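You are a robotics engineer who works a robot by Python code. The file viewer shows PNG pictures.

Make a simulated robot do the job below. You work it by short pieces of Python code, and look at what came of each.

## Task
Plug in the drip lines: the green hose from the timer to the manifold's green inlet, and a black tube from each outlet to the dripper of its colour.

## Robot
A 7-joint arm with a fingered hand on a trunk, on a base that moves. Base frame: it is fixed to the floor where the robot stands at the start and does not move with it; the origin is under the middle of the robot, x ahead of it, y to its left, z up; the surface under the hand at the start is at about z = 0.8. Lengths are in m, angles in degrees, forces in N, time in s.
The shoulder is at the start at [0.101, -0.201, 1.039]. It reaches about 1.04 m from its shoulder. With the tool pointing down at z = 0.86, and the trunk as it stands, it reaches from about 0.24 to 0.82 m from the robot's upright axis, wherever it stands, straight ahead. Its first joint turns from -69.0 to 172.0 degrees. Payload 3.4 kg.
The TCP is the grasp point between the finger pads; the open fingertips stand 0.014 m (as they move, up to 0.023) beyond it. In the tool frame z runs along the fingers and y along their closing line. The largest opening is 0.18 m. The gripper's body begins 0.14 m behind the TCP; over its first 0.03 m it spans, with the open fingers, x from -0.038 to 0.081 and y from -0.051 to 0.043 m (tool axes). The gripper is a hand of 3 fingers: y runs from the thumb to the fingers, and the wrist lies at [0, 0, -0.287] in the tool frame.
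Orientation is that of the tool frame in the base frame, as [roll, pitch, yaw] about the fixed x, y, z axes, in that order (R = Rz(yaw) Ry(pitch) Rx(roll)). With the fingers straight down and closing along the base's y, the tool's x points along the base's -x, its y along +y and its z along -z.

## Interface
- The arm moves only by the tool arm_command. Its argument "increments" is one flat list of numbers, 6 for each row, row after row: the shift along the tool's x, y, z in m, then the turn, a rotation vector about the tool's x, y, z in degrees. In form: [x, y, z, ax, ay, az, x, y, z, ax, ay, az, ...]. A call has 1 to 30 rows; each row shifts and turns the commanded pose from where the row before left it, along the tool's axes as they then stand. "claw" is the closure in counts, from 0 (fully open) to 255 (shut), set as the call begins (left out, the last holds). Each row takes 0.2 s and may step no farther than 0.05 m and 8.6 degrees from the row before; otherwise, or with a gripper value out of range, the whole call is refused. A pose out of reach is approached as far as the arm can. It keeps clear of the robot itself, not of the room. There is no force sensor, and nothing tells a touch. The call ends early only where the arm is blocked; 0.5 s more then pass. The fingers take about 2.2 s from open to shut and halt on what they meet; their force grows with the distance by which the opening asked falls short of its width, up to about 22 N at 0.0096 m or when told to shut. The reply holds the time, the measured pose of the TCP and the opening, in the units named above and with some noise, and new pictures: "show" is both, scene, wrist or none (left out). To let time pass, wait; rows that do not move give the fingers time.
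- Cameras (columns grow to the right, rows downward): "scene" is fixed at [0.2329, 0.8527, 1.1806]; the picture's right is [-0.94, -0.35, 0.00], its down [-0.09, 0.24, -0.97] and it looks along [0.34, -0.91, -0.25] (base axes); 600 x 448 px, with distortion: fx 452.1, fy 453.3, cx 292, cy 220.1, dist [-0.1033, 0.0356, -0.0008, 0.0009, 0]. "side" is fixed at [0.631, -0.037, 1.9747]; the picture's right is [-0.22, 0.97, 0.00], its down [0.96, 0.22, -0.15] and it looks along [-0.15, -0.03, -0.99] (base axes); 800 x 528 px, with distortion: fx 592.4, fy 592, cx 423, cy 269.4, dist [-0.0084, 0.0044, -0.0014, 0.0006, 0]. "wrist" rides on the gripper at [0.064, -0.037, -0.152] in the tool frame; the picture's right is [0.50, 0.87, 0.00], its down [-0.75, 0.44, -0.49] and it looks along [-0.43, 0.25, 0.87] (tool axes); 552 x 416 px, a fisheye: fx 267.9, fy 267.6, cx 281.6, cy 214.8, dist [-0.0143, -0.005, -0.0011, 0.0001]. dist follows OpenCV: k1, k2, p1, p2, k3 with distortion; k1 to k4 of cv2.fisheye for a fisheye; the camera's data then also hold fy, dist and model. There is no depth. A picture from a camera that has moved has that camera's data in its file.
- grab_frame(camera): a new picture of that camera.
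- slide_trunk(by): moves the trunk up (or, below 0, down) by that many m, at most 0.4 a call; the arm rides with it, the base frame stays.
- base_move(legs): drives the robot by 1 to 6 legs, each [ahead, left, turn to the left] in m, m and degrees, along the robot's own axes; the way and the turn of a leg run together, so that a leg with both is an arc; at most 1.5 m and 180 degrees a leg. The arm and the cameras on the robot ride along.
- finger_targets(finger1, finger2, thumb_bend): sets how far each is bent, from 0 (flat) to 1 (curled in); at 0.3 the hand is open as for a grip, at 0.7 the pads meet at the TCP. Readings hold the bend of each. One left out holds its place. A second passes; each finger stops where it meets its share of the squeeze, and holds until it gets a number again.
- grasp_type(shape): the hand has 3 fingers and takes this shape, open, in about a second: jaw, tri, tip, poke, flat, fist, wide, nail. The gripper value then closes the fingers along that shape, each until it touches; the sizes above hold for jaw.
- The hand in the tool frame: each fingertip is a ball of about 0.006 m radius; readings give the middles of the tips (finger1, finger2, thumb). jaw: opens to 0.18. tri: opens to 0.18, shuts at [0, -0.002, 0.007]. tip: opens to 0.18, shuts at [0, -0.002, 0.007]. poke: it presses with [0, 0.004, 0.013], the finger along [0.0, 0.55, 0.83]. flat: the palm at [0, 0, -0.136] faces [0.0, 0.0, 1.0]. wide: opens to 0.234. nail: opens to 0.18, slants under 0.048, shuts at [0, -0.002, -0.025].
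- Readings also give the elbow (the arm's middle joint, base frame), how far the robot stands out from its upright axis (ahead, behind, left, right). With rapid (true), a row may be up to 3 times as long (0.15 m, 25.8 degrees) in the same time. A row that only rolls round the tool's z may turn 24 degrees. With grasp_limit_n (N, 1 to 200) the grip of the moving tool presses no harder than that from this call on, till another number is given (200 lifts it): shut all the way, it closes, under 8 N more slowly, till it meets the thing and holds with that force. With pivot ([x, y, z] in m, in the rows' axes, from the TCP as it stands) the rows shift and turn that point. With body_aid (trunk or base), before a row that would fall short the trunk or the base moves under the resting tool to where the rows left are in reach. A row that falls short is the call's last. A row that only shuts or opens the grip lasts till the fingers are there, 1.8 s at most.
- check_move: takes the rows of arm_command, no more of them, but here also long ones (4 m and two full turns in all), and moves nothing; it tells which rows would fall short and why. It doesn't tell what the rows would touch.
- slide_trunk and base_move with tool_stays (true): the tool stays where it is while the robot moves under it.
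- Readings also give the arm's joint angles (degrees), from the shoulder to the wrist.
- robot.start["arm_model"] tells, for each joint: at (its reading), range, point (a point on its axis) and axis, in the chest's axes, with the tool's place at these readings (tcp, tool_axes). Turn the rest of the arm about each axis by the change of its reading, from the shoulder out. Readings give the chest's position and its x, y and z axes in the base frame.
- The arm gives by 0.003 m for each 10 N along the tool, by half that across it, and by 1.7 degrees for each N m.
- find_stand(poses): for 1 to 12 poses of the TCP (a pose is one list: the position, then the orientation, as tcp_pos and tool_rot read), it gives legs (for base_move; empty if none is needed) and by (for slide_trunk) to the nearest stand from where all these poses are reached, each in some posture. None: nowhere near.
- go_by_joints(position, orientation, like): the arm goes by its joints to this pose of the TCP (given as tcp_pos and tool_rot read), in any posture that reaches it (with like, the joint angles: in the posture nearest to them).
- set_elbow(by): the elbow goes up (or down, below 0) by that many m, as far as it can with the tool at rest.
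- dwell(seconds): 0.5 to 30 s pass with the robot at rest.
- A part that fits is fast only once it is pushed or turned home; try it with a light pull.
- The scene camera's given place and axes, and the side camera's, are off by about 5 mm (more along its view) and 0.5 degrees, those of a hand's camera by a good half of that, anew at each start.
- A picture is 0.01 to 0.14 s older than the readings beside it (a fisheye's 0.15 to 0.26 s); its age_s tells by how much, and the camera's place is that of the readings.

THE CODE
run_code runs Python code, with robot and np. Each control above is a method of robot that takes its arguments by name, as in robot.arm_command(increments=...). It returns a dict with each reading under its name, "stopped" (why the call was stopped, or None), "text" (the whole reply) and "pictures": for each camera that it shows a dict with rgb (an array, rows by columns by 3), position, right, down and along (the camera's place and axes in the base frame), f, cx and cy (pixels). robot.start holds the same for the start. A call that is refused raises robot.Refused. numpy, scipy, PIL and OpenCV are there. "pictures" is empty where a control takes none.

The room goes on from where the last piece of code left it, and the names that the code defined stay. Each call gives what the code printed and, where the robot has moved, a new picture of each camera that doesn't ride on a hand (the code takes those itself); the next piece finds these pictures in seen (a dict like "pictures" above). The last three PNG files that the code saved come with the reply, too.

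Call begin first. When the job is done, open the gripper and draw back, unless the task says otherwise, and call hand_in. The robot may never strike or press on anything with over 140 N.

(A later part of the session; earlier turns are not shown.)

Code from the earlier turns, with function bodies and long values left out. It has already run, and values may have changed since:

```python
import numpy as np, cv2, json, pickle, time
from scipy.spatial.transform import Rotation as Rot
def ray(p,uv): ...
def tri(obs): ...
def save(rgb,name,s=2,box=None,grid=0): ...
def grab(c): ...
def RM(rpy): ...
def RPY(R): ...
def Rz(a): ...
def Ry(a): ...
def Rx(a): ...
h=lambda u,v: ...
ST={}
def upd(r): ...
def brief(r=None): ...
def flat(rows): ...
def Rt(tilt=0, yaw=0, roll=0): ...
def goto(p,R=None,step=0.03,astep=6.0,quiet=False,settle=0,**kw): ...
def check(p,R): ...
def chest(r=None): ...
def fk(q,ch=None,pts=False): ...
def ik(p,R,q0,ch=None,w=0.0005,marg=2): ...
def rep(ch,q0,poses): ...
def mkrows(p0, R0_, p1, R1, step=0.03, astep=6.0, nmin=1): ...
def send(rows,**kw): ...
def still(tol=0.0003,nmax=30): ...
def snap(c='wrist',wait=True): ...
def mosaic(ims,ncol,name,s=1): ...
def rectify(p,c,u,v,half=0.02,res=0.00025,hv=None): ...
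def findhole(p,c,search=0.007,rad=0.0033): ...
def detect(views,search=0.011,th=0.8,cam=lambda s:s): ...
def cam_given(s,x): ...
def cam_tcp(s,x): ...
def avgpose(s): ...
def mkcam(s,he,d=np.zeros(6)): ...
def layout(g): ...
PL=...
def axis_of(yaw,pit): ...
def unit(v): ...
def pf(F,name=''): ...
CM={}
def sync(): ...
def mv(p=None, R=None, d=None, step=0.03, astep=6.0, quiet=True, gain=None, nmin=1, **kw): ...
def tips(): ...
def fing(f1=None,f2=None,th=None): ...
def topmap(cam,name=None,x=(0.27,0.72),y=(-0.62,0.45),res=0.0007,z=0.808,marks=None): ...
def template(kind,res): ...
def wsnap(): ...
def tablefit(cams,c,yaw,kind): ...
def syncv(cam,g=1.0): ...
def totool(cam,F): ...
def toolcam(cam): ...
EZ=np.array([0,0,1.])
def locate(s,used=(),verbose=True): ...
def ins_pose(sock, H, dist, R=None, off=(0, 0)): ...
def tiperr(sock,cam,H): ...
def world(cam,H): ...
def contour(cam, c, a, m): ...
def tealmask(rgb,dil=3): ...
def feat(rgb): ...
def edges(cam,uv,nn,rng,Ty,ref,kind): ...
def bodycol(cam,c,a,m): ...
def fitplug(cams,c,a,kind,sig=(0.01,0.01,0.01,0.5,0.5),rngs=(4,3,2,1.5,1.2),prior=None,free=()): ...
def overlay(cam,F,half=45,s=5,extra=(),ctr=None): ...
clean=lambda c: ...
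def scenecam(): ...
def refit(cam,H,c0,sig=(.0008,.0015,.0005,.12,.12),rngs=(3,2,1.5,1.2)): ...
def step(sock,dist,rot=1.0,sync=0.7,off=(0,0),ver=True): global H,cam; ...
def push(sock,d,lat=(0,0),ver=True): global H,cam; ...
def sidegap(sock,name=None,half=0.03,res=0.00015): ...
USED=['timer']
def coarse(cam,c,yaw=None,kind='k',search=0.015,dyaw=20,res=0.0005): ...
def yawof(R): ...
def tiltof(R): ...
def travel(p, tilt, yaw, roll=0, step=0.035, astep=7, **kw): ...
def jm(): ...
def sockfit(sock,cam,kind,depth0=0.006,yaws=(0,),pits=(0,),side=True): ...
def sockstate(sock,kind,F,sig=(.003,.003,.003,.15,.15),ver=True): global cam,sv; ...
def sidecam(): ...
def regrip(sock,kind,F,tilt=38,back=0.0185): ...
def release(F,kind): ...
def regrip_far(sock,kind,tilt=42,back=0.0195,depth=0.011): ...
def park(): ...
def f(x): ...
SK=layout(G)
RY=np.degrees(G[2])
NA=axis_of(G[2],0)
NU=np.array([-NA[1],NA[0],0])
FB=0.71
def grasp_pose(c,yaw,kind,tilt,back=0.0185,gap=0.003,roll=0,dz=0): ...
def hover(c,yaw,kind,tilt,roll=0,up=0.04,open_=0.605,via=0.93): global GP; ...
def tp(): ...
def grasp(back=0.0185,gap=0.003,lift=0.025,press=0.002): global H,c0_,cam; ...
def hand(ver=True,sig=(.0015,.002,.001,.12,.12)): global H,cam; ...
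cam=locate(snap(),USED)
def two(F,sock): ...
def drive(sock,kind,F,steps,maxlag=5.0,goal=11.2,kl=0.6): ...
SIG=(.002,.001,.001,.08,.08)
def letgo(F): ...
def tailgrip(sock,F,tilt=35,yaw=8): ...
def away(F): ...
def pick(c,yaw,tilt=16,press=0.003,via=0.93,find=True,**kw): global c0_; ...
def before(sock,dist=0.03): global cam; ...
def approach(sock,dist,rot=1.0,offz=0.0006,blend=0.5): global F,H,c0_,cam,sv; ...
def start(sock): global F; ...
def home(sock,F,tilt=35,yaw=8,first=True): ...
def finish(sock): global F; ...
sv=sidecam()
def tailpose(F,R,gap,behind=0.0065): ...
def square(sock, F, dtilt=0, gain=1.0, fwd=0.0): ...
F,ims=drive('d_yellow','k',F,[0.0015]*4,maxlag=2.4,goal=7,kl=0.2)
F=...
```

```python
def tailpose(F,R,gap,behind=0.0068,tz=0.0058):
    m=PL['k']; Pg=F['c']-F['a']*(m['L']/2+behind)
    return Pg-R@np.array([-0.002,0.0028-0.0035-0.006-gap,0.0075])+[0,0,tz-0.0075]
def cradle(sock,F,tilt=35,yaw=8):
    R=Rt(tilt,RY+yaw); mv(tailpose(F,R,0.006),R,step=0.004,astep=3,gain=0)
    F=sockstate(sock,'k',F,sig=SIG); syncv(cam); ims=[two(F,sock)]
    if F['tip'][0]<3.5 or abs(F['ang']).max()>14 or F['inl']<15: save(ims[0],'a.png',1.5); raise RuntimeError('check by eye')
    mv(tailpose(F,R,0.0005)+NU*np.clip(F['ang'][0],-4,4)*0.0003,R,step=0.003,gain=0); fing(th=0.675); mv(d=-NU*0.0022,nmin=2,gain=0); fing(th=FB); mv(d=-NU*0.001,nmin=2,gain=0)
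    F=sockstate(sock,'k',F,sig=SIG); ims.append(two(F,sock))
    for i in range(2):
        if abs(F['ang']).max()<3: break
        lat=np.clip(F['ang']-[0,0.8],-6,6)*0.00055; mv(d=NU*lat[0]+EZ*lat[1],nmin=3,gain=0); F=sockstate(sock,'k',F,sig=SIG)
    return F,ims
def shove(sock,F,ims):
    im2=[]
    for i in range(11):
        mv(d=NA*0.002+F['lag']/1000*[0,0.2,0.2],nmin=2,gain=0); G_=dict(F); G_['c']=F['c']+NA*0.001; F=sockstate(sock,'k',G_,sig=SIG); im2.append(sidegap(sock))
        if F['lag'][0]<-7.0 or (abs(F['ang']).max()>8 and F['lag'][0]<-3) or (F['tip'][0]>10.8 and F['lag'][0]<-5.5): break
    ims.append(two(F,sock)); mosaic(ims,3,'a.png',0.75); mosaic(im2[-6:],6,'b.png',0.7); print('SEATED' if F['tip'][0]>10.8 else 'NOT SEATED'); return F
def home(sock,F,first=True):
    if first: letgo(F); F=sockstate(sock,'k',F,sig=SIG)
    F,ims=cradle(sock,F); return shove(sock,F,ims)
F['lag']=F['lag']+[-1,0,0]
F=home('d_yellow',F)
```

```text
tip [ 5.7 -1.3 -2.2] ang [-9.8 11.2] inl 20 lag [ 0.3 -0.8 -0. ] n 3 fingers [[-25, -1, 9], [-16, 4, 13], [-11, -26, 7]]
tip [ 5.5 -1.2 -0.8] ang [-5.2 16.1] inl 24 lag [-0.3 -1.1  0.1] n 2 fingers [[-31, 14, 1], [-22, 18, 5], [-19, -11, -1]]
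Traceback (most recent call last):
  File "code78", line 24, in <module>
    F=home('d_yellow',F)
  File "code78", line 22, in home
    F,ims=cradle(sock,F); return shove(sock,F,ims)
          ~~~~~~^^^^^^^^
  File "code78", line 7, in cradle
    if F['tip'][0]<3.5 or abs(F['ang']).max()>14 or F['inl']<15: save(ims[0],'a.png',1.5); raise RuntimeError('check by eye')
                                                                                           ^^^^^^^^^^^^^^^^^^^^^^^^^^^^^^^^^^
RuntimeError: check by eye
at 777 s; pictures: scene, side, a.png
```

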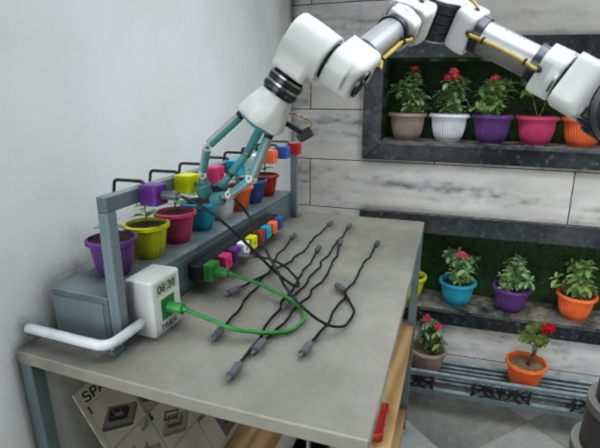

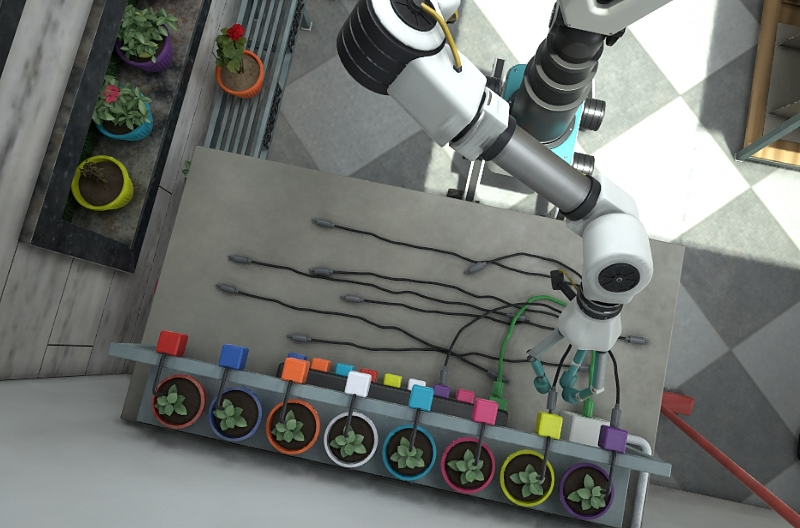

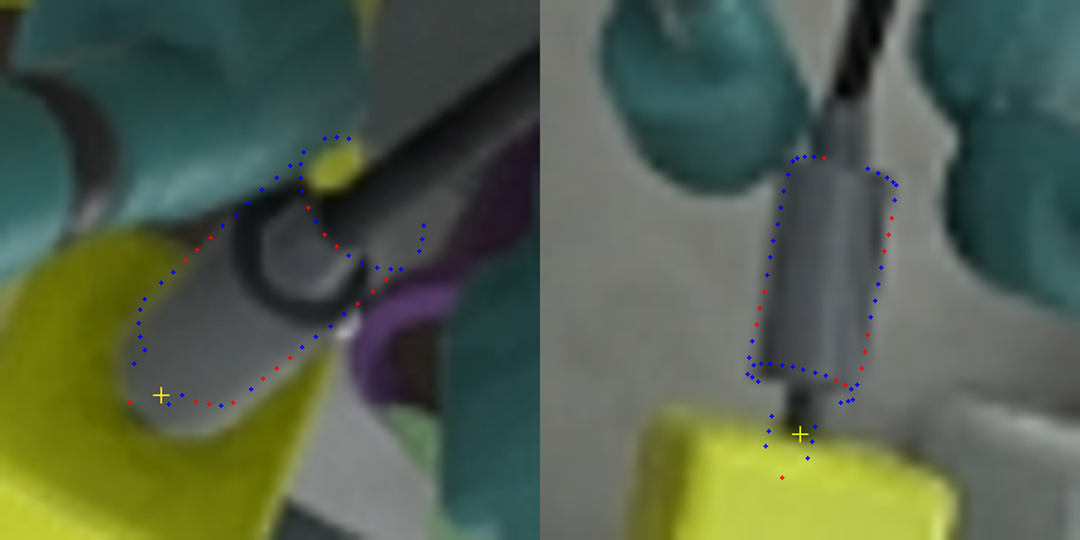

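```python
def sockstate(sock,kind,F,sig=(.003,.003,.003,.15,.15),ver=True,multi=False):
    global cam,sv
    cam=clean(locate(snap(),USED+[sock],verbose=False)); sv=clean(sidecam()); m=PL[kind]; hl=m['L']/2+m['Lb']
    def ev(F):
        tip=F['c']+F['a']*hl-SK[sock]; dep=tip@NA; mo=tip-F['a']*max(dep,0)*0.5
        F['tip']=np.array([dep,tip@NU,tip[2]])*1000; F['score']=F['inl']-(0 if dep<0 else 0.8*((mo@NU*1000)**2+(mo[2]*1000-0.7)**2)); return F
    F1=ev(fitplug([sv,cam],F['c'],F['a'],kind,sig=sig,rngs=(3,2,1.5,1.2)))
    if multi or (F1['tip'][0]>2 and F1['score']<13):
        dep=np.clip(F1['tip'][0]/1000,0.003,0.0115)
        for y,p_ in [(0,0),(0,5),(-5,2),(5,2),(0,10),(0,-5),(-5,8)]:
            a=axis_of(np.radians(RY+y),np.radians(p_)); F2=ev(fitplug([sv,cam],SK[sock]+[0,0,0.0007]+NA*dep*0.5+a*(dep*0.5-hl),a,kind,sig=(.002,.001,.001,.08,.08),rngs=(2.5,1.7,1.2)))
            if F2['score']>F1['score']: F1=F2
    F=F1; T=(cam['tR2']@tips().T).T+cam['tp2']; a=F['a']; u=unit(np.cross(EZ,a)); w=np.cross(a,u)
    F['ang']=np.array([F['yaw']-RY,F['pit']]); F['lag']=(cam['tp2']-CM['p'])*1000; F['ft']=(T-F['c'])@np.array([a,u,w]).T*1000
    if ver: print('tip',F['tip'].round(1),'ang',F['ang'].round(1),'inl %.0f'%F['inl'],'lag',F['lag'].round(1),'n',cam['n'],'fing',F['ft'].round(0).astype(int).tolist())
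    return F
def cradle(sock,F,tilt=35,yaw=8):
    R=Rt(tilt,RY+yaw); mv(tailpose(F,R,0.006),R,step=0.004,astep=3,gain=0)
    F=sockstate(sock,'k',F,sig=SIG,multi=True); syncv(cam); ims=[two(F,sock)]
    if F['tip'][0]<3.5 or abs(F['ang']).max()>12 or F['inl']<15: save(ims[0],'a.png',1.5); raise RuntimeError('check by eye')
    mv(tailpose(F,R,0.0005)+NU*np.clip(F['ang'][0],-4,4)*0.0003,R,step=0.003,gain=0); fing(th=0.675); mv(d=-NU*0.0022,nmin=2,gain=0); fing(th=FB); mv(d=-NU*0.001,nmin=2,gain=0)
    F=sockstate(sock,'k',F,sig=SIG,multi=True); ims.append(two(F,sock))
    for i in range(2):
        if abs(F['ang']).max()<3: break
        lat=np.clip(F['ang']-[0,0.8],-6,6)*0.0005; mv(d=NU*lat[0]+EZ*lat[1],nmin=3,gain=0); F=sockstate(sock,'k',F,sig=SIG,multi=True)
    return F,ims
F=sockstate('d_yellow','k',F,sig=SIG,multi=True)
F=home('d_yellow',F,first=False)
```

```text
tip [5.7 0.6 0.8] ang [2.5 6. ] inl 31 lag [ 0. -0. -0.] n 2 fing [[-28, 19, -10], [-19, 22, -5], [-20, -7, -10]]
tip [5.9 0.3 0.9] ang [1.8 6.5] inl 35 lag [ 0.2  0.3 -0. ] n 2 fing [[-29, 13, -3], [-20, 16, 2], [-20, -14, -3]]
tip [ 6.2 -0.   0.5] ang [-2.1  1.2] inl 20 lag [ 0.4  0.4 -0.3] n 3 fing [[-29, 5, -9], [-21, 4, -4], [-21, -2, -7]]
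tip [6.6 0.1 0.3] ang [-2.9  0.7] inl 23 lag [-1.2  0.8 -0.1] n 3 fing [[-29, 5, -10], [-22, 4, -2], [-21, -3, -7]]
tip [ 7.9 -0.7 -1.3] ang [-4.8 -0.2] inl 21 lag [-0.6 -0.5 -1.1] n 3 fing [[-28, 4, -11], [-21, 3, -3], [-21, -4, -6]]
tip [ 8.  -0.6 -1. ] ang [-5.3  0.2] inl 22 lag [-1.8 -0.1 -0.8] n 3 fing [[-27, 4, -11], [-21, 4, -3], [-22, -4, -6]]
tip [7.1 0.7 0.2] ang [-1.5 -3.7] inl 23 lag [-2.9  0.6 -0.5] n 3 fing [[-24, 6, -15], [-19, 7, -8], [-20, -1, -10]]
tip [7.1 1.  0.2] ang [-1.5 -3.6] inl 23 lag [-3.9  1.1 -0.7] n 3 fing [[-23, 6, -16], [-18, 7, -8], [-19, -1, -10]]
tip [ 7.7 -1.  -0.7] ang [-4.2 -5.4] inl 16 lag [-2.5  1.7 -2.1] n 2 fing [[-20, 4, -17], [-12, 5, -10], [-12, -4, -13]]
tip [ 7.9  0.3 -0.1] ang [ 0.8 -3.2] inl 20 lag [-2.9  1.2 -2. ] n 2 fing [[-19, 7, -15], [-11, 6, -11], [-10, -2, -14]]
tip [7.8 0.8 0.1] ang [ 0.7 -3.1] inl 17 lag [-0.4 -0.7 -2.7] n 2 fing [[-14, 6, -17], [-5, 7, -11], [-8, -2, -14]]
tip [ 7.6  1.  -0.2] ang [ 0.6 -3.8] inl 17 lag [-1.6 -0.3 -2.3] n 2 fing [[-13, 6, -17], [-4, 7, -11], [-7, -2, -14]]
tip [ 7.7  0.3 -0.2] ang [-1.8 -4. ] inl 16 lag [-2.2 -0.2 -2. ] n 2 fing [[-11, 5, -17], [-3, 6, -13], [-5, -2, -14]]
tip [7.9 0.5 0.1] ang [-1.8 -3.5] inl 17 lag [-1.5 -0.2 -2.1] n 2 fing [[-9, 5, -18], [-1, 5, -13], [-3, -3, -15]]
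NOT SEATED
at 805 s; pictures: scene, side, a.png, b.png
```

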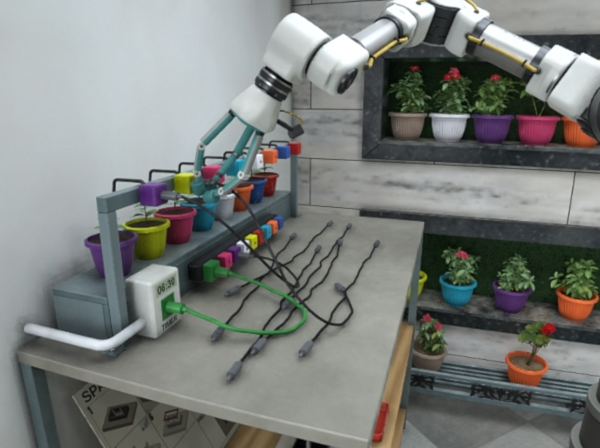

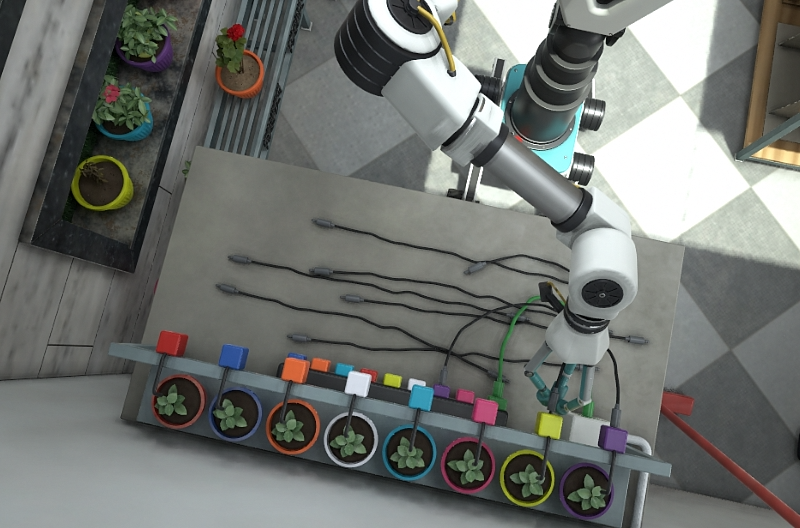

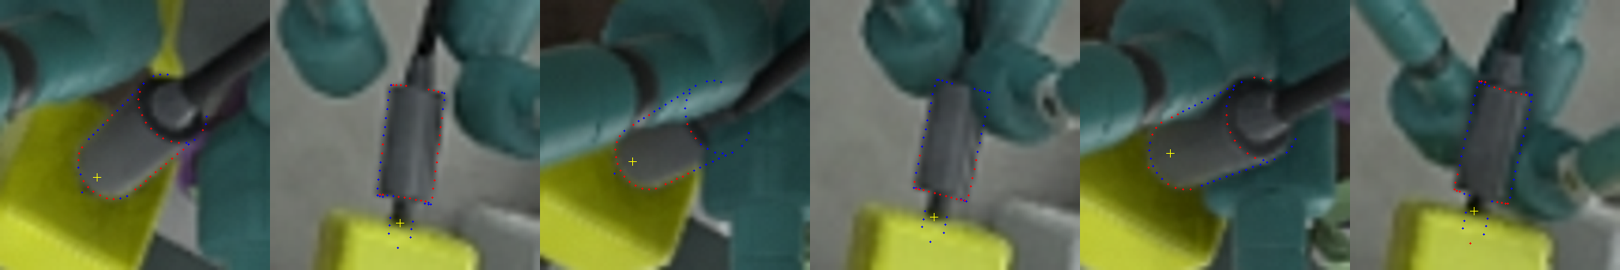

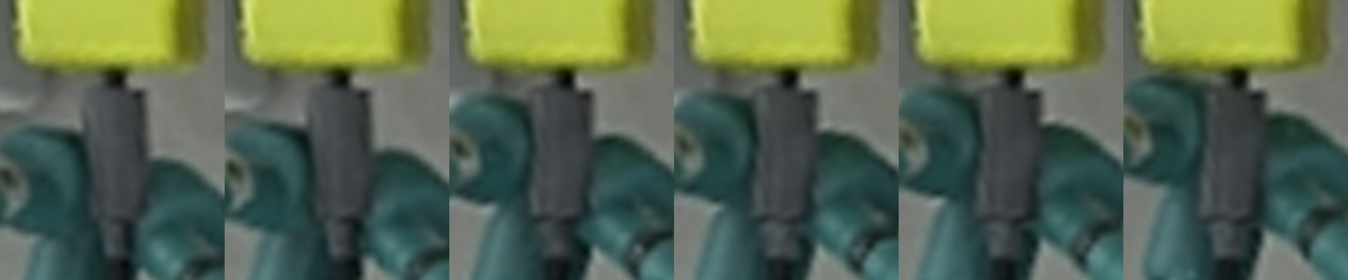

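```python
def forkpose(F,R,behind,side=0.0):
    # middle of thumb and front finger on the plug's axis, `behind` the rear face
    mid=np.array([-0.0023,(0.0025-0.0145)/2,0.0068])
    return F['c']-F['a']*(PL['k']['L']/2+behind)+NU*side-R@mid
def fork(sock,F,tilt=27,yaw=11):
    R=Rt(tilt,RY+yaw); mv(forkpose(F,R,0.009,0.005),R,step=0.004,astep=3,gain=0); fing(0.66,FB)
    F=sockstate(sock,'k',F,sig=SIG,multi=True); syncv(cam); ims=[two(F,sock)]
    if F['tip'][0]<3.5 or abs(F['ang']).max()>12 or F['inl']<15: save(ims[0],'a.png',1.5); raise RuntimeError('check by eye')
    mv(forkpose(F,R,0.0075),R,step=0.003,gain=0); fing(th=0.667); print(tp())
    F=sockstate(sock,'k',F,sig=SIG,multi=True); ims.append(two(F,sock))
    # centre the fork on the axis, then touch the shoulder
    mid=(F['ft'][1]+F['ft'][2])/2000; print('fork middle',(mid*1000).round(1))
    mv(d=-NU*np.clip(mid[1],-.002,.002)-EZ*np.clip(mid[2],-.003,.003)*0.7+NA*0.0035,step=0.002,nmin=3,gain=0)
    F=sockstate(sock,'k',F,sig=SIG)
    return F,ims
def shove(sock,F,ims,steer=0.3):
    im2=[]
    for i in range(11):
        lat=F['lag']/1000*[0,0.2,0.2]
        if F['tip'][0]<9 and F['lag'][0]<-0.8:
            an=F['ang']-[0,1.0]; an=np.sign(an)*np.maximum(abs(an)-1,0); s=np.clip(an*steer,-1.2,1.2)/1000
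            s[(s*F['lag'][1:]<0)&(abs(F['lag'][1:])>1.5)]=0; lat=lat+NU*s[0]+EZ*s[1]
        mv(d=NA*0.002+lat,nmin=2,gain=0); G_=dict(F); G_['c']=F['c']+NA*0.001; F=sockstate(sock,'k',G_,sig=SIG); im2.append(sidegap(sock))
        if F['lag'][0]<-7.0 or (abs(F['ang']).max()>8.5 and F['lag'][0]<-3) or (F['tip'][0]>10.8 and F['lag'][0]<-5.5) or max(F['ft'][1,0],F['ft'][2,0])>-14: break
    ims.append(two(F,sock)); mosaic(ims,3,'a.png',0.75); mosaic(im2[-6:],6,'b.png',0.7); print('SEATED' if F['tip'][0]>10.8 else 'NOT SEATED'); return F
def home(sock,F,first=True):
    if first: letgo(F); F=sockstate(sock,'k',F,sig=SIG,multi=True)
    F,ims=fork(sock,F); return shove(sock,F,ims)
mv(d=[-0.002,0,-0.004],nmin=3,gain=0); fing(th=0.61); mv(d=[-0.012,0.008,0],step=0.003,gain=0); mv(d=[-0.006,0,0.008],step=0.003,gain=0)
F=sockstate('d_yellow','k',F,sig=SIG,multi=True)
F=home('d_yellow',F,first=False)
```

```text
tip [ 6.7 -0.1  0.9] ang [-0.7  4.2] inl 37 lag [ 0.4  1.2 -0.9] n 2 fing [[-26, 14, -6], [-18, 15, 0], [-18, -13, -4]]
tip [6.9 0.  0.7] ang [-0.4  4.3] inl 37 lag [ 0.5  0.7 -1.1] n 2 fing [[-38, 16, -8], [-23, 14, 0], [-21, -15, -2]]
[12.8, 7.0, 8.4, -3.2, 1.8, 6.2, 0.6, -16.0, 7.4]
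tip [6.6 0.4 0.7] ang [0.2 4.3] inl 24 lag [0.1 0.4 0.4] n 2 fing [[-36, 11, -7], [-22, 8, 1], [-21, -10, -2]]
fork middle [-21.6  -0.6  -0.1]
tip [6.6 0.5 0.1] ang [-0.   3.2] inl 22 lag [-1.   0.4  1. ] n 2 fing [[-34, 11, -7], [-19, 8, 2], [-18, -10, -2]]
tip [6.7 0.6 0.8] ang [0.5 4.9] inl 22 lag [-2.8  0.   0.4] n 2 fing [[-34, 11, -6], [-20, 8, 2], [-18, -10, -1]]
tip [8.1 0.4 0.5] ang [-1.8  1. ] inl 22 lag [-2.7  0.3  0.4] n 2 fing [[-34, 9, -8], [-20, 8, 2], [-18, -9, -1]]
tip [ 7.9 -0.   0.4] ang [-2.4  2.5] inl 22 lag [-1.   0.9  0.3] n 2 fing [[-30, 11, -7], [-20, 7, 2], [-11, -12, -2]]
NOT SEATED
at 825 s; pictures: scene, side, a.png, b.png
```

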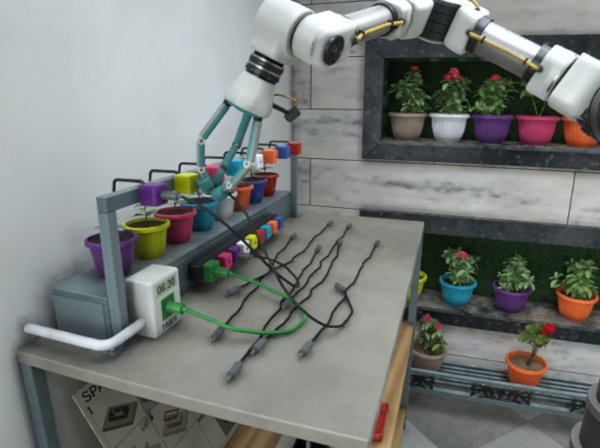

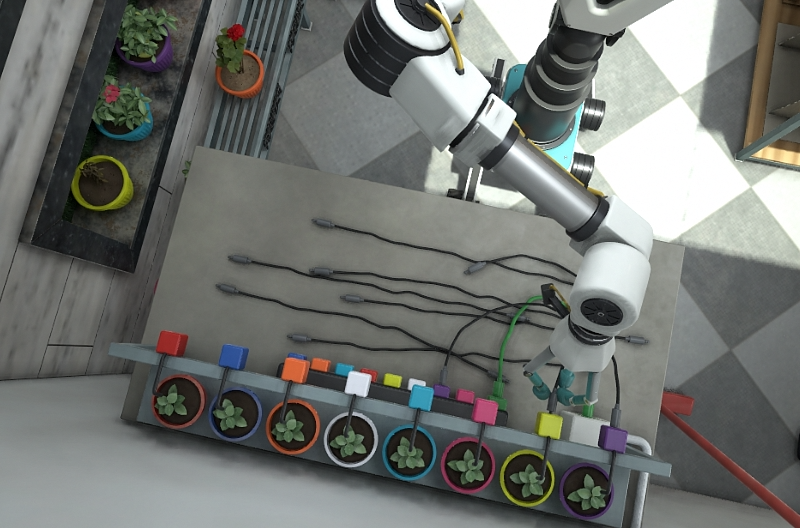

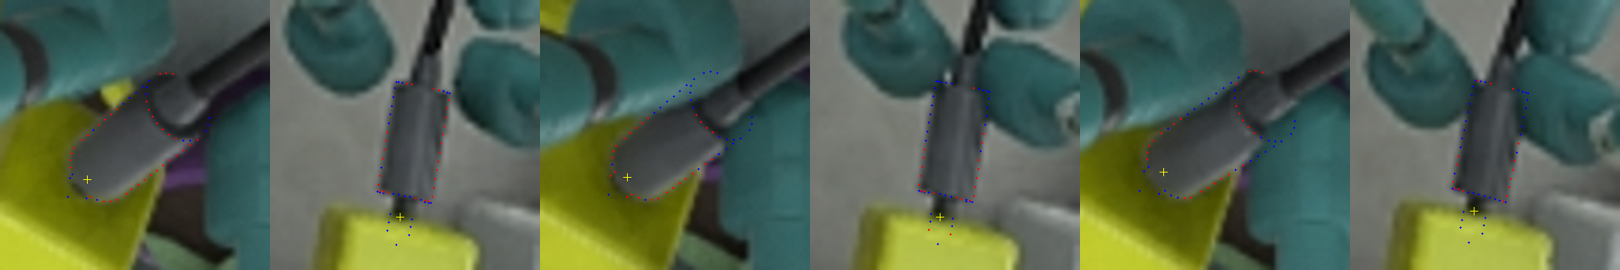

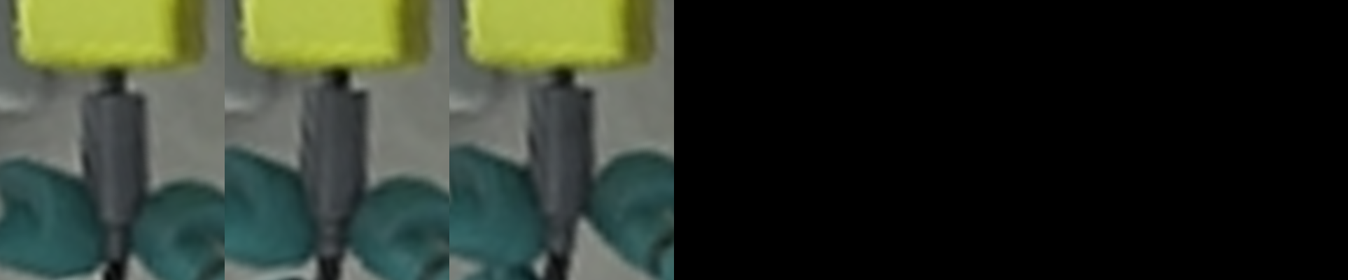

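```python
import inspect
import glob
import re
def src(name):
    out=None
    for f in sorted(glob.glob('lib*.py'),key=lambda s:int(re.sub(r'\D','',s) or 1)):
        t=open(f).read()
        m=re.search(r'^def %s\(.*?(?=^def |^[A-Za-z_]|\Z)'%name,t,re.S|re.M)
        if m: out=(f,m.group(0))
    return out
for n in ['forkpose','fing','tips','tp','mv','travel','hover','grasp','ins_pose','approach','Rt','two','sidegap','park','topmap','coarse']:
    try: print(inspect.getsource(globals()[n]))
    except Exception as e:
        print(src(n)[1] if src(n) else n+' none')
print(SIG,PL,CM, F['ft'],F['tip'],F['lag'])
```

```text
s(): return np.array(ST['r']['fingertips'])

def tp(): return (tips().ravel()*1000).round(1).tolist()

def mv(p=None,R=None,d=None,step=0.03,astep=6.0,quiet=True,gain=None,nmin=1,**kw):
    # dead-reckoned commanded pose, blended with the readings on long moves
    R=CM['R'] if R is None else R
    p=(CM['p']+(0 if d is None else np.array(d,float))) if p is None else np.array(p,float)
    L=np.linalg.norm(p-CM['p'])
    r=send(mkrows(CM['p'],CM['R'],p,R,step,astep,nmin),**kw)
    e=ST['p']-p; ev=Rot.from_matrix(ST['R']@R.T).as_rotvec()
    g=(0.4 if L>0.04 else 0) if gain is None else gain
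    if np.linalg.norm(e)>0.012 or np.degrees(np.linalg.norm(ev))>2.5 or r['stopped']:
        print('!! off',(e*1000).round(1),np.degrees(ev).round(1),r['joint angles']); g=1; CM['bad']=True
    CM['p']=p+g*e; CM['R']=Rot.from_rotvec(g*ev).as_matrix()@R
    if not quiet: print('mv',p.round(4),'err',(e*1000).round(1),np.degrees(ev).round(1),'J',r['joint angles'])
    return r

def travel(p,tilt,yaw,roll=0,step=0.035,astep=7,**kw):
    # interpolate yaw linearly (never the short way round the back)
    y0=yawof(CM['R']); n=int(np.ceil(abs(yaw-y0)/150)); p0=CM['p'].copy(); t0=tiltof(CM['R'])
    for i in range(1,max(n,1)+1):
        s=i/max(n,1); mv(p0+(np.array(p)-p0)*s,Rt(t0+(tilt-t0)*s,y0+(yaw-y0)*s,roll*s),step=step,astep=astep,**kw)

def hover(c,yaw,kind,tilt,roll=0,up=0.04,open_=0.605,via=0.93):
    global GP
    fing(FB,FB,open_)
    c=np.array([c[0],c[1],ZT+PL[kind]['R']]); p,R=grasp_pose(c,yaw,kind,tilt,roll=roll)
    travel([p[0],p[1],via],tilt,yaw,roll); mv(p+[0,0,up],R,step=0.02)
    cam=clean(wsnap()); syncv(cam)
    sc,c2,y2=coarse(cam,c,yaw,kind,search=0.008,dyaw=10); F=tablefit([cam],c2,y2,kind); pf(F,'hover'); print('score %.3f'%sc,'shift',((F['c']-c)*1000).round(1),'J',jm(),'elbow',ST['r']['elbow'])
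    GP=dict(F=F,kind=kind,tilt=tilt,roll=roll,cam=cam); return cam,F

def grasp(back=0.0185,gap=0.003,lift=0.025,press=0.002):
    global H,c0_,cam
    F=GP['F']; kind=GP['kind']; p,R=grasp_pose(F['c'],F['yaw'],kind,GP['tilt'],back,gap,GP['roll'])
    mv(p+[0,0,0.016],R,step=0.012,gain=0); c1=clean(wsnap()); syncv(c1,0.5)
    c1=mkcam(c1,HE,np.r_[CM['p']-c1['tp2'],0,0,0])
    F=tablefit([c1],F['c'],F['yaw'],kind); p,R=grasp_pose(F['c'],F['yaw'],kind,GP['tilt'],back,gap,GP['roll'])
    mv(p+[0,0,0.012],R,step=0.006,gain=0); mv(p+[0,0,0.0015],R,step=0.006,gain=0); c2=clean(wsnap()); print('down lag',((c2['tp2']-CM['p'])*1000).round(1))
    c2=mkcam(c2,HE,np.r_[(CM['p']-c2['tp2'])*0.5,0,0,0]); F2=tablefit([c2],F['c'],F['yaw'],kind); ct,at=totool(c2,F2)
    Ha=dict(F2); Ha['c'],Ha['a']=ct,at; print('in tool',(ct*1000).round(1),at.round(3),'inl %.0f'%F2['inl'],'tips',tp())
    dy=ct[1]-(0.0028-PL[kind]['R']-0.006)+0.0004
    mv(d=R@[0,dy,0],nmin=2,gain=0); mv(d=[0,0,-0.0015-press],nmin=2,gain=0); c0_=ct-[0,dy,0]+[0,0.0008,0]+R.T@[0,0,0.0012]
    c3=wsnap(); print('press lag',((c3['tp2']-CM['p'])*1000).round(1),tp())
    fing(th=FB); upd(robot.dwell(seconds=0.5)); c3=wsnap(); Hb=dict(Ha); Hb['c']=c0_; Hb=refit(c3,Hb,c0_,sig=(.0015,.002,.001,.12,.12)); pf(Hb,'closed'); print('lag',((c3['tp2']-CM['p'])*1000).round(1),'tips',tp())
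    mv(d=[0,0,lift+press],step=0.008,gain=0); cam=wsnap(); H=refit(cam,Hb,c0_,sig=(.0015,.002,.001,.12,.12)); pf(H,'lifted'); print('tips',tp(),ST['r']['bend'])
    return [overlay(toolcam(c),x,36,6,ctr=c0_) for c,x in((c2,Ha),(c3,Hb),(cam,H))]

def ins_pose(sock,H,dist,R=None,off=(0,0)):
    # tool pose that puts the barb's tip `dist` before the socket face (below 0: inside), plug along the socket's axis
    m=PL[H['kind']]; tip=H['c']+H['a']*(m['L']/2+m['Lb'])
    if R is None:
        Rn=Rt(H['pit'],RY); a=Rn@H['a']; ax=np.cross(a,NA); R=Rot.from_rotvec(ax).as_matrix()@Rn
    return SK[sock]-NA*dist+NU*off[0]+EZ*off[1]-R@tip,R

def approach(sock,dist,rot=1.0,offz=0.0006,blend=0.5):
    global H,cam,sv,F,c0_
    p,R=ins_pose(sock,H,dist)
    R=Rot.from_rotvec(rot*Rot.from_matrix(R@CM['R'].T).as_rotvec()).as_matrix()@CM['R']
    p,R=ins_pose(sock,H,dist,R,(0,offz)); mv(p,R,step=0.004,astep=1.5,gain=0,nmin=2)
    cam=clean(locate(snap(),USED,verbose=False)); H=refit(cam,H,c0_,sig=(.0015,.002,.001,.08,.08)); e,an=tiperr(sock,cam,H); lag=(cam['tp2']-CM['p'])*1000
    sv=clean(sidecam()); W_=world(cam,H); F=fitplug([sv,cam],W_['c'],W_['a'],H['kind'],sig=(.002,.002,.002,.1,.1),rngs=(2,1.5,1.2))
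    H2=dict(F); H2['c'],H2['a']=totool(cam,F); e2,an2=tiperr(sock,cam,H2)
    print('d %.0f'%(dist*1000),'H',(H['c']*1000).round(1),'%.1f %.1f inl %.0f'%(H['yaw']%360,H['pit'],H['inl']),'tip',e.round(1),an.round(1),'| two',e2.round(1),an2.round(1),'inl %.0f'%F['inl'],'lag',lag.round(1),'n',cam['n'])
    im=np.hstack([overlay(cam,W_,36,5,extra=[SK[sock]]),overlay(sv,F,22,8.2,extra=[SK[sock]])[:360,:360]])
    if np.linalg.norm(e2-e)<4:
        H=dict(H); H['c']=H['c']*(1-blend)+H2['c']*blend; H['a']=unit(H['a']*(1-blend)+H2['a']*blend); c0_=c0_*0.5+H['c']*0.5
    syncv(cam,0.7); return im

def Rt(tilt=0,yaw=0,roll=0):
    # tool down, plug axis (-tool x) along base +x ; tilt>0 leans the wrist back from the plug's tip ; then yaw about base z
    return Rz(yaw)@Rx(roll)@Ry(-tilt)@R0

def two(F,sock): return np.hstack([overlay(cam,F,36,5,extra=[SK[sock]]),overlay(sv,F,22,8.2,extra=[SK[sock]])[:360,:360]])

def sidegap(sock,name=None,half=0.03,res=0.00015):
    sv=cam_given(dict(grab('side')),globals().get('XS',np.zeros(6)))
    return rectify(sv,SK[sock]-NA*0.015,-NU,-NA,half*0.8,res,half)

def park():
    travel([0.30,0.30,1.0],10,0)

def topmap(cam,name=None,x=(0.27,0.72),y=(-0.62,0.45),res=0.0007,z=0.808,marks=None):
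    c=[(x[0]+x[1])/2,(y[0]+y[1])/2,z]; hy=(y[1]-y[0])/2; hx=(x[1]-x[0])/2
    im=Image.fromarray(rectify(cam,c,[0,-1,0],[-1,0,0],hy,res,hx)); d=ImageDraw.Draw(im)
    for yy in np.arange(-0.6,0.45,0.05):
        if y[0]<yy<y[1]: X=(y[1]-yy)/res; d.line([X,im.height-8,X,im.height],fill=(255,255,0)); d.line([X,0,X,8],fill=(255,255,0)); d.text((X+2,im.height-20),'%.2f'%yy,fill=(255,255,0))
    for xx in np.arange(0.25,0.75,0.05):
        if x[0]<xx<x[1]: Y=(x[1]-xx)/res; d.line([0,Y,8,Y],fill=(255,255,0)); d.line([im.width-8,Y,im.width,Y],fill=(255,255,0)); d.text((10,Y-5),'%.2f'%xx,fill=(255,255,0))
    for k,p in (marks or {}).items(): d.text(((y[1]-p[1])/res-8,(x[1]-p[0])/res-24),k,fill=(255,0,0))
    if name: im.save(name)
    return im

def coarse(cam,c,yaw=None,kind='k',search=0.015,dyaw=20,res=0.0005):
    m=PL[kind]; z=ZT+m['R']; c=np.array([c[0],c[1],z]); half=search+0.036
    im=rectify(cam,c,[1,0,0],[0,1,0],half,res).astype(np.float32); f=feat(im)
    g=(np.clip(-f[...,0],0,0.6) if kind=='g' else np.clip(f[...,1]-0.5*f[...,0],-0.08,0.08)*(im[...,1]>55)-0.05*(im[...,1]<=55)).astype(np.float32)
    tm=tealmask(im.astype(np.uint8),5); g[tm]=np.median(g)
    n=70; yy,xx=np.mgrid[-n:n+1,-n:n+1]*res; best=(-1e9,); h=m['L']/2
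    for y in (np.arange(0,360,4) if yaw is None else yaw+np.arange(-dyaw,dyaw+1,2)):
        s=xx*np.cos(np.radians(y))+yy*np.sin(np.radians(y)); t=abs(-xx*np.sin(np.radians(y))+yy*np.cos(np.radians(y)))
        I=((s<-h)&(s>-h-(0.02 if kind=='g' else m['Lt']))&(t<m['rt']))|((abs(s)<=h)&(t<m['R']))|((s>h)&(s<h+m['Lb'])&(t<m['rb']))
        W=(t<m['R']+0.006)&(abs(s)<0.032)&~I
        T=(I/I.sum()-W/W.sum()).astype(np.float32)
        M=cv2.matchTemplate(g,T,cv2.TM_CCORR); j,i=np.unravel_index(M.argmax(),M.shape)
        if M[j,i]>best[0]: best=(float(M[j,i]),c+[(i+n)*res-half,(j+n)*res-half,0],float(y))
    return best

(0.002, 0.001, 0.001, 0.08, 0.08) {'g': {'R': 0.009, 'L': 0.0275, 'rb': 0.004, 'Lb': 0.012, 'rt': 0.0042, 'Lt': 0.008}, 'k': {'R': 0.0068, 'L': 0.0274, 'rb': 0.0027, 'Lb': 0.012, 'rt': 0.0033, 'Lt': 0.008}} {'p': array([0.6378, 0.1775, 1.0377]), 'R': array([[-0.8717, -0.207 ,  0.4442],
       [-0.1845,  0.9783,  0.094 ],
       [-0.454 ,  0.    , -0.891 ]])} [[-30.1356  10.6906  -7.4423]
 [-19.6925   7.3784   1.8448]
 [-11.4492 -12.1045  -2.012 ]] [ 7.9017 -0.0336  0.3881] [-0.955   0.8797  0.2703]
at 825 s; pictures: none, as the robot has not moved
```

```python
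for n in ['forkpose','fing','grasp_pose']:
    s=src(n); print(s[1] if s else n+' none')
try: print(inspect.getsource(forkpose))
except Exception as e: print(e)
print(tp(), ST['r']['bend'])
F=sockstate('d_yellow','k',F,sig=SIG,multi=True); save(two(F,'d_yellow'),'a.png',1.5)
```

```text
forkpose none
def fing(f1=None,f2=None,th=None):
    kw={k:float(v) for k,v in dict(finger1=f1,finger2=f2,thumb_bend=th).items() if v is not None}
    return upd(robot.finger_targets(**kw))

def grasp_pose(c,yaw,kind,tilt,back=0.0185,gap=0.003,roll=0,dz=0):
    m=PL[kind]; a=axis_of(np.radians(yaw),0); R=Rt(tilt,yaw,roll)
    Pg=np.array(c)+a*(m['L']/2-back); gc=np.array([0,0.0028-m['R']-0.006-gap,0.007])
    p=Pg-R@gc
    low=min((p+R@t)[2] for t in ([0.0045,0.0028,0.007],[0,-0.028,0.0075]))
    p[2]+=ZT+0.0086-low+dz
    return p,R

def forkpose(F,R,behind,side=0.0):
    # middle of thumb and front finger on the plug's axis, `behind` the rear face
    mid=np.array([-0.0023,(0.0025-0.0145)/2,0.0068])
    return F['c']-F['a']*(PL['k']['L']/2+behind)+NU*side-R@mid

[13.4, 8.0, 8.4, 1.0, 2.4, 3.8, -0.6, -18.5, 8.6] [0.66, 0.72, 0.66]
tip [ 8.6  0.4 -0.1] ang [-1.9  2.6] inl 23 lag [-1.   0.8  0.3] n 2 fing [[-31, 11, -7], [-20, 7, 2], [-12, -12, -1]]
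at 826 s; pictures: scene, side, a.png
```

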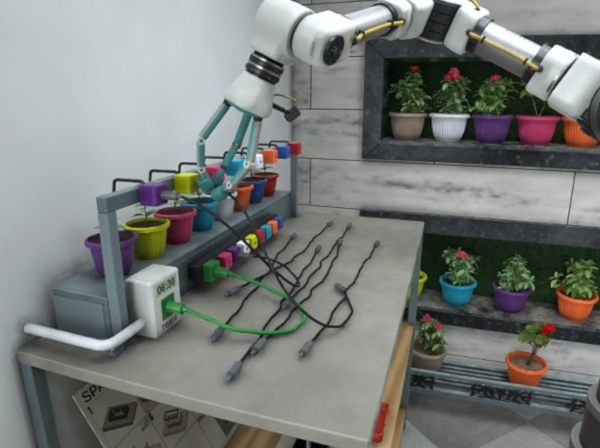

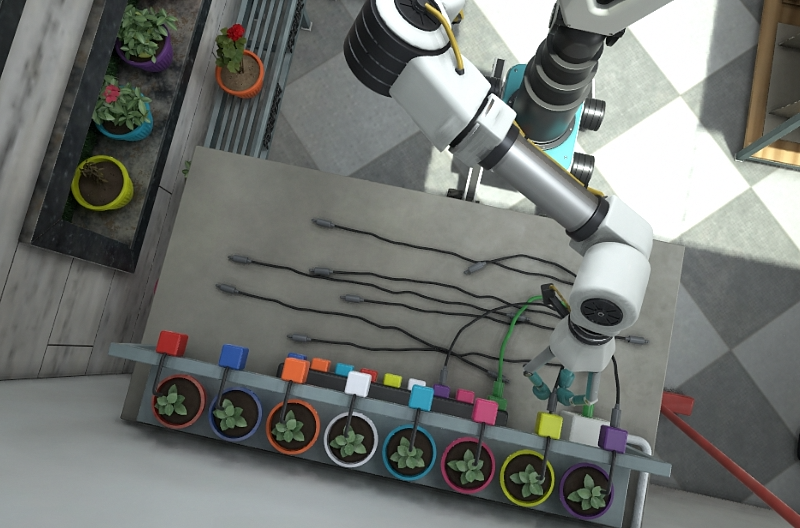

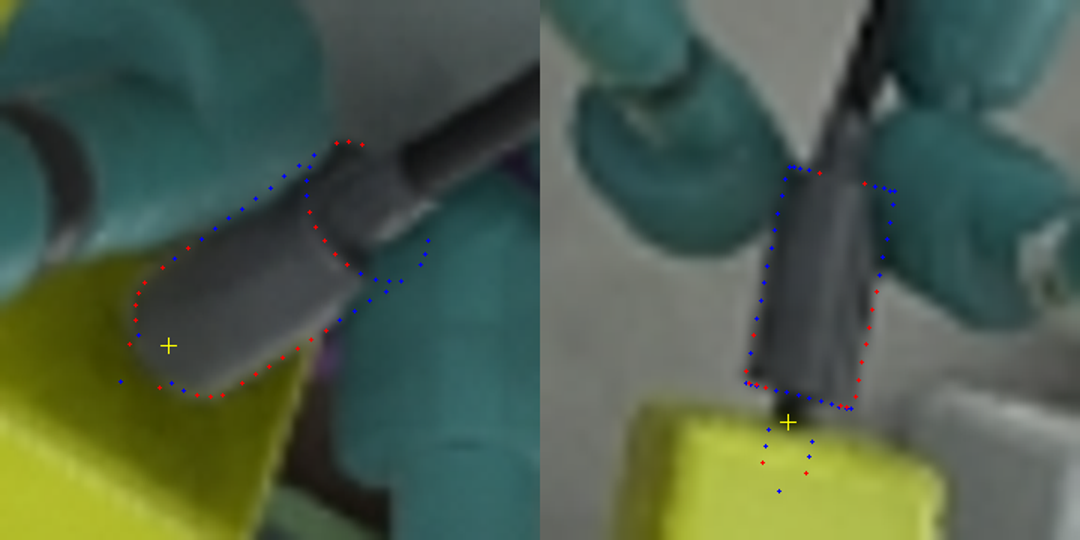

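```python
open('lib15.py','w').write('''
def forkpose(F,R,behind,side=0.0,ty=-0.0145):
    mid=np.array([-0.0023,(0.0025+ty)/2,0.0068])
    return F['c']-F['a']*(PL['k']['L']/2+behind)+NU*side-R@mid

def fork(sock,F,tilt=27,yaw=11,th=0.688):
    R=Rt(tilt,RY+yaw); mv(forkpose(F,R,0.009,0.005),R,step=0.004,astep=3,gain=0); fing(0.66,FB)
    F=sockstate(sock,'k',F,sig=SIG,multi=True); syncv(cam); ims=[two(F,sock)]
    if F['tip'][0]<3.5 or abs(F['ang']).max()>12 or F['inl']<15: save(ims[0],'a.png',1.5); raise RuntimeError('check by eye')
    mv(forkpose(F,R,0.0085),R,step=0.003,gain=0); fing(th=0.667); mv(d=-NU*0.0012,nmin=2,gain=0); fing(th=th); print(tp())
    F=sockstate(sock,'k',F,sig=SIG,multi=True); ims.append(two(F,sock))
    mid=(F['ft'][1]+F['ft'][2])/2000; print('fork middle',(mid*1000).round(1))
    mv(d=-NU*np.clip(mid[1]-0.0005,-.002,.002)-EZ*np.clip(mid[2]+0.0005,-.003,.003)*0.7+NA*0.003,step=0.002,nmin=3,gain=0)
    F=sockstate(sock,'k',F,sig=SIG)
    return F,ims
''')
exec(compile(open('lib15.py').read(),'lib15.py','exec'))
sock='d_yellow'
mv(d=F['lag']/1000,nmin=3,gain=0); fing(th=0.615); mv(d=CM['R']@[0,0.003,0]-NA*0.004,nmin=4,gain=0)
F=sockstate(sock,'k',F,sig=SIG,multi=True)
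F,ims=fork(sock,F)
mosaic(ims+[two(F,sock)],2,'a.png')
```

```text
tip [8.  0.2 0.7] ang [0.8 4. ] inl 36 lag [0.5 0.2 0.1] n 2 fing [[-33, 17, -7], [-19, 13, 3], [-16, -16, -1]]
tip [8.  0.4 0.7] ang [0.8 3.9] inl 35 lag [0.4 0.6 0.1] n 2 fing [[-38, 17, -8], [-24, 13, 2], [-20, -16, -2]]
[13.3, 7.9, 9.0, -3.0, 3.1, 6.4, 0.7, -10.2, 6.0]
tip [8.4 0.2 0.1] ang [-1.9  0.2] inl 26 lag [ 0.3 -0.1  0.7] n 2 fing [[-38, 7, -11], [-24, 6, -1], [-24, -8, -2]]
fork middle [-23.9  -1.2  -1.8]
tip [ 8.3  0.8 -0.2] ang [ 1.  -1.4] inl 23 lag [-1.2 -0.3  1. ] n 2 fing [[-36, 12, -11], [-23, 7, 0], [-21, -7, -4]]
at 840 s; pictures: scene, side, a.png
```

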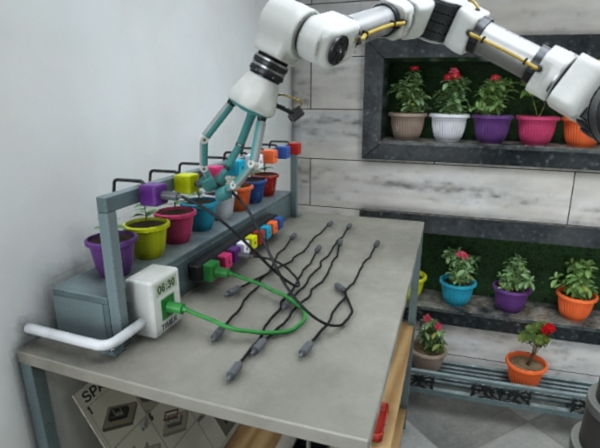

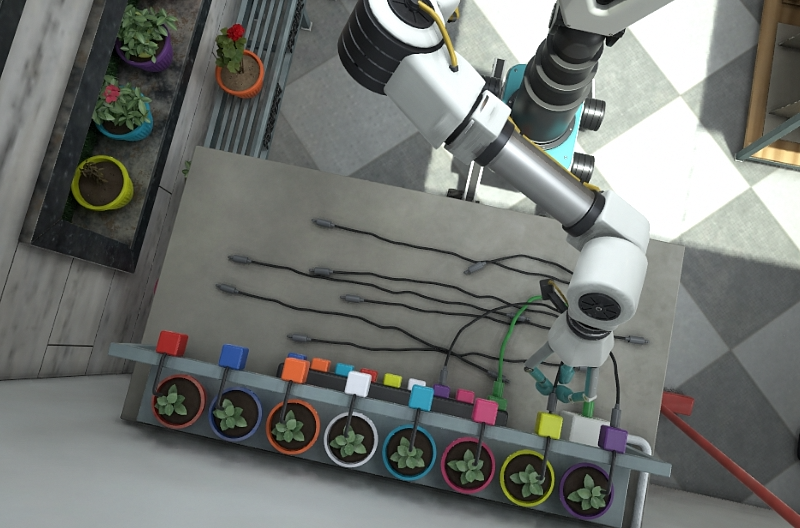

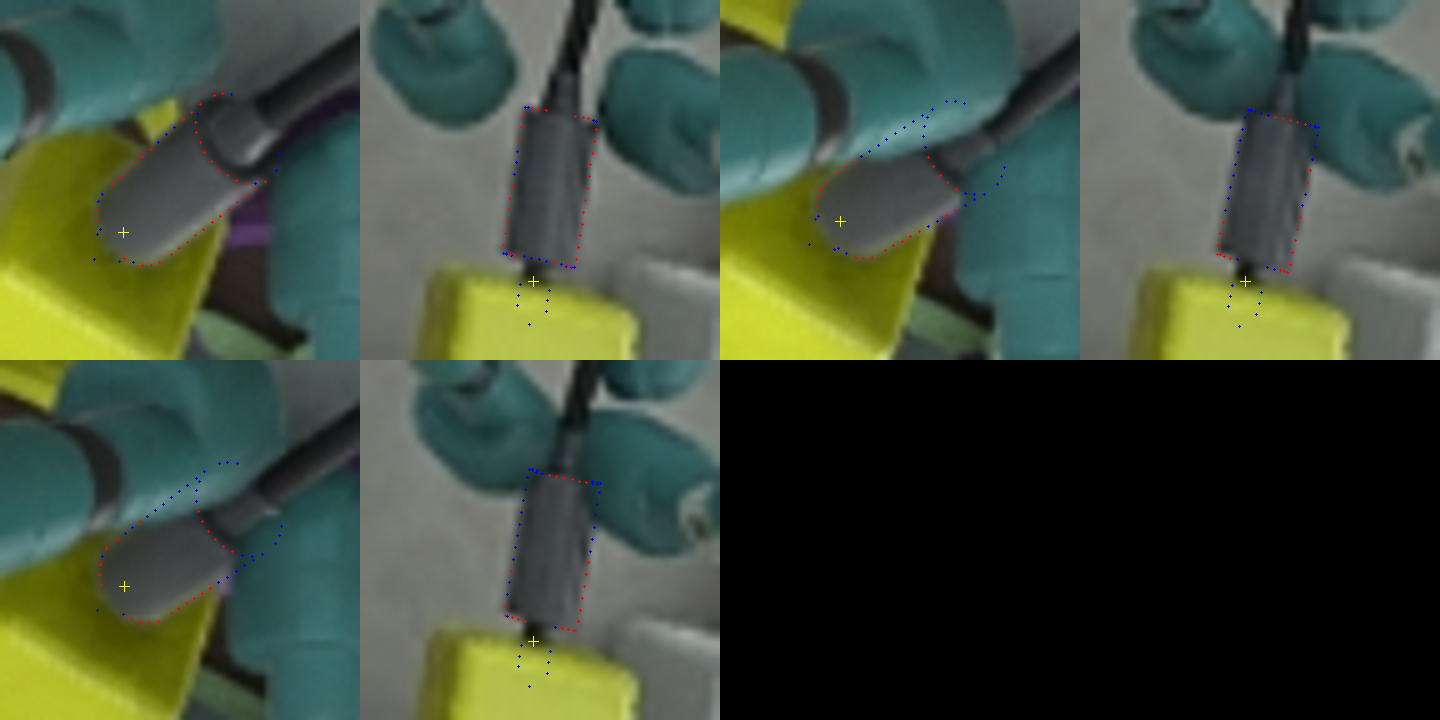

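```python
F=shove(sock,F,ims)
```

```text
tip [ 7.5  1.6 -1.2] ang [ 2.  -7.4] inl 21 lag [-1.9 -0.1  0.6] n 2 fing [[-32, 12, -17], [-19, 9, -5], [-19, -5, -7]]
tip [ 7.6  1.4 -1.8] ang [ 3.1 -8.4] inl 21 lag [-2.9 -0.2  1.6] n 2 fing [[-30, 13, -17], [-19, 8, -5], [-18, -4, -8]]
tip [ 7.5  1.3 -1.8] ang [ 2.6 -8.1] inl 22 lag [-4.1 -0.4  1. ] n 2 fing [[-30, 13, -17], [-20, 8, -6], [-17, -4, -8]]
tip [ 7.1  2.9 -0.9] ang [ 7.4 -7.7] inl 20 lag [-5.3 -0.   0.6] n 2 fing [[-27, 17, -18], [-15, 12, -6], [-17, -1, -10]]
tip [ 8.7  0.5 -0.3] ang [-3.7  0.5] inl 20 lag [-6.5 -0.5  0.1] n 2 fing [[-33, 9, -13], [-18, 7, -2], [-18, -6, -6]]
tip [ 9.7  1.2 -1.5] ang [-0.6 -3.8] inl 19 lag [-5.4 -0.1  0.5] n 2 fing [[-29, 11, -15], [-15, 8, -4], [-15, -5, -7]]
tip [11.2  0.7  2.1] ang [-3.6 13.5] inl 18 lag [-6.9 -0.3  0.4] n 2 fing [[-33, 9, -1], [-17, 6, 5], [-17, -6, 2]]
SEATED
at 852 s; pictures: scene, side, a.png, b.png
```

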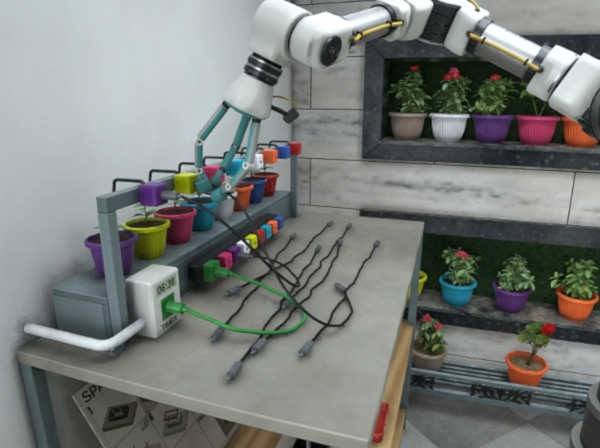

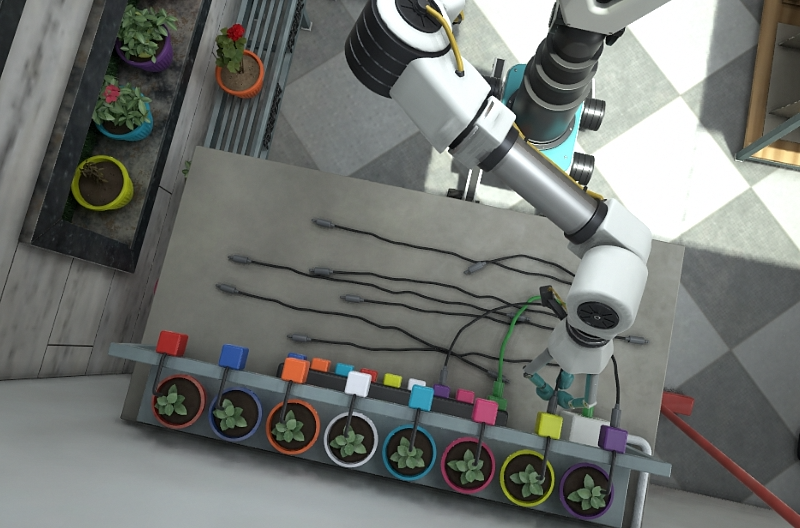

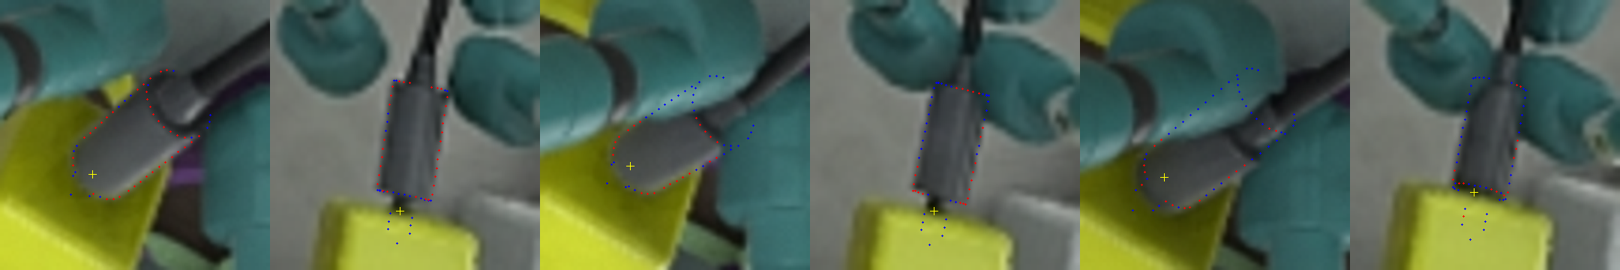

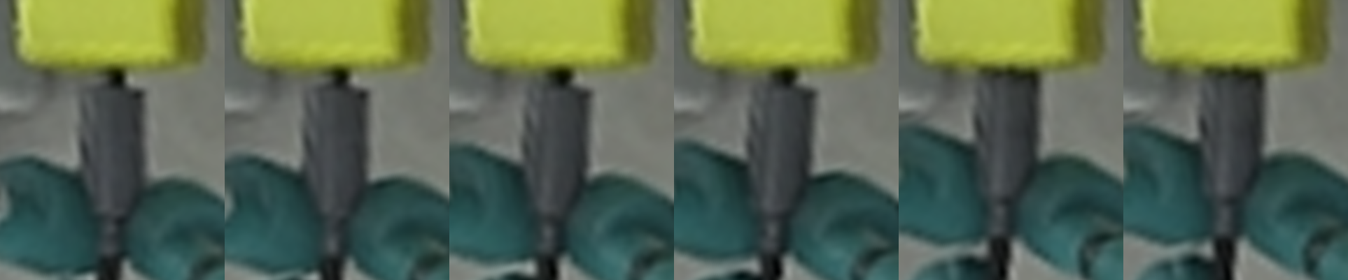

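```python
im=finish('d_yellow'); save(im,'a.png',1.3)
park(); sv=sidecam(); topmap(sv,'b.png')
mosaic([sidegap(s) for s in USED],5,'c.png',0.7)
```

```text
tip [11.3 -0.4  4.8] ang [-2.2 17.3] inl 22 lag [-0.6 -0.6  1.4] n 4 fing [[-45, 14, 52], [-29, 11, 57], [-26, -15, 54]]
at 864 s; pictures: scene, side, a.png, b.png, c.png
```

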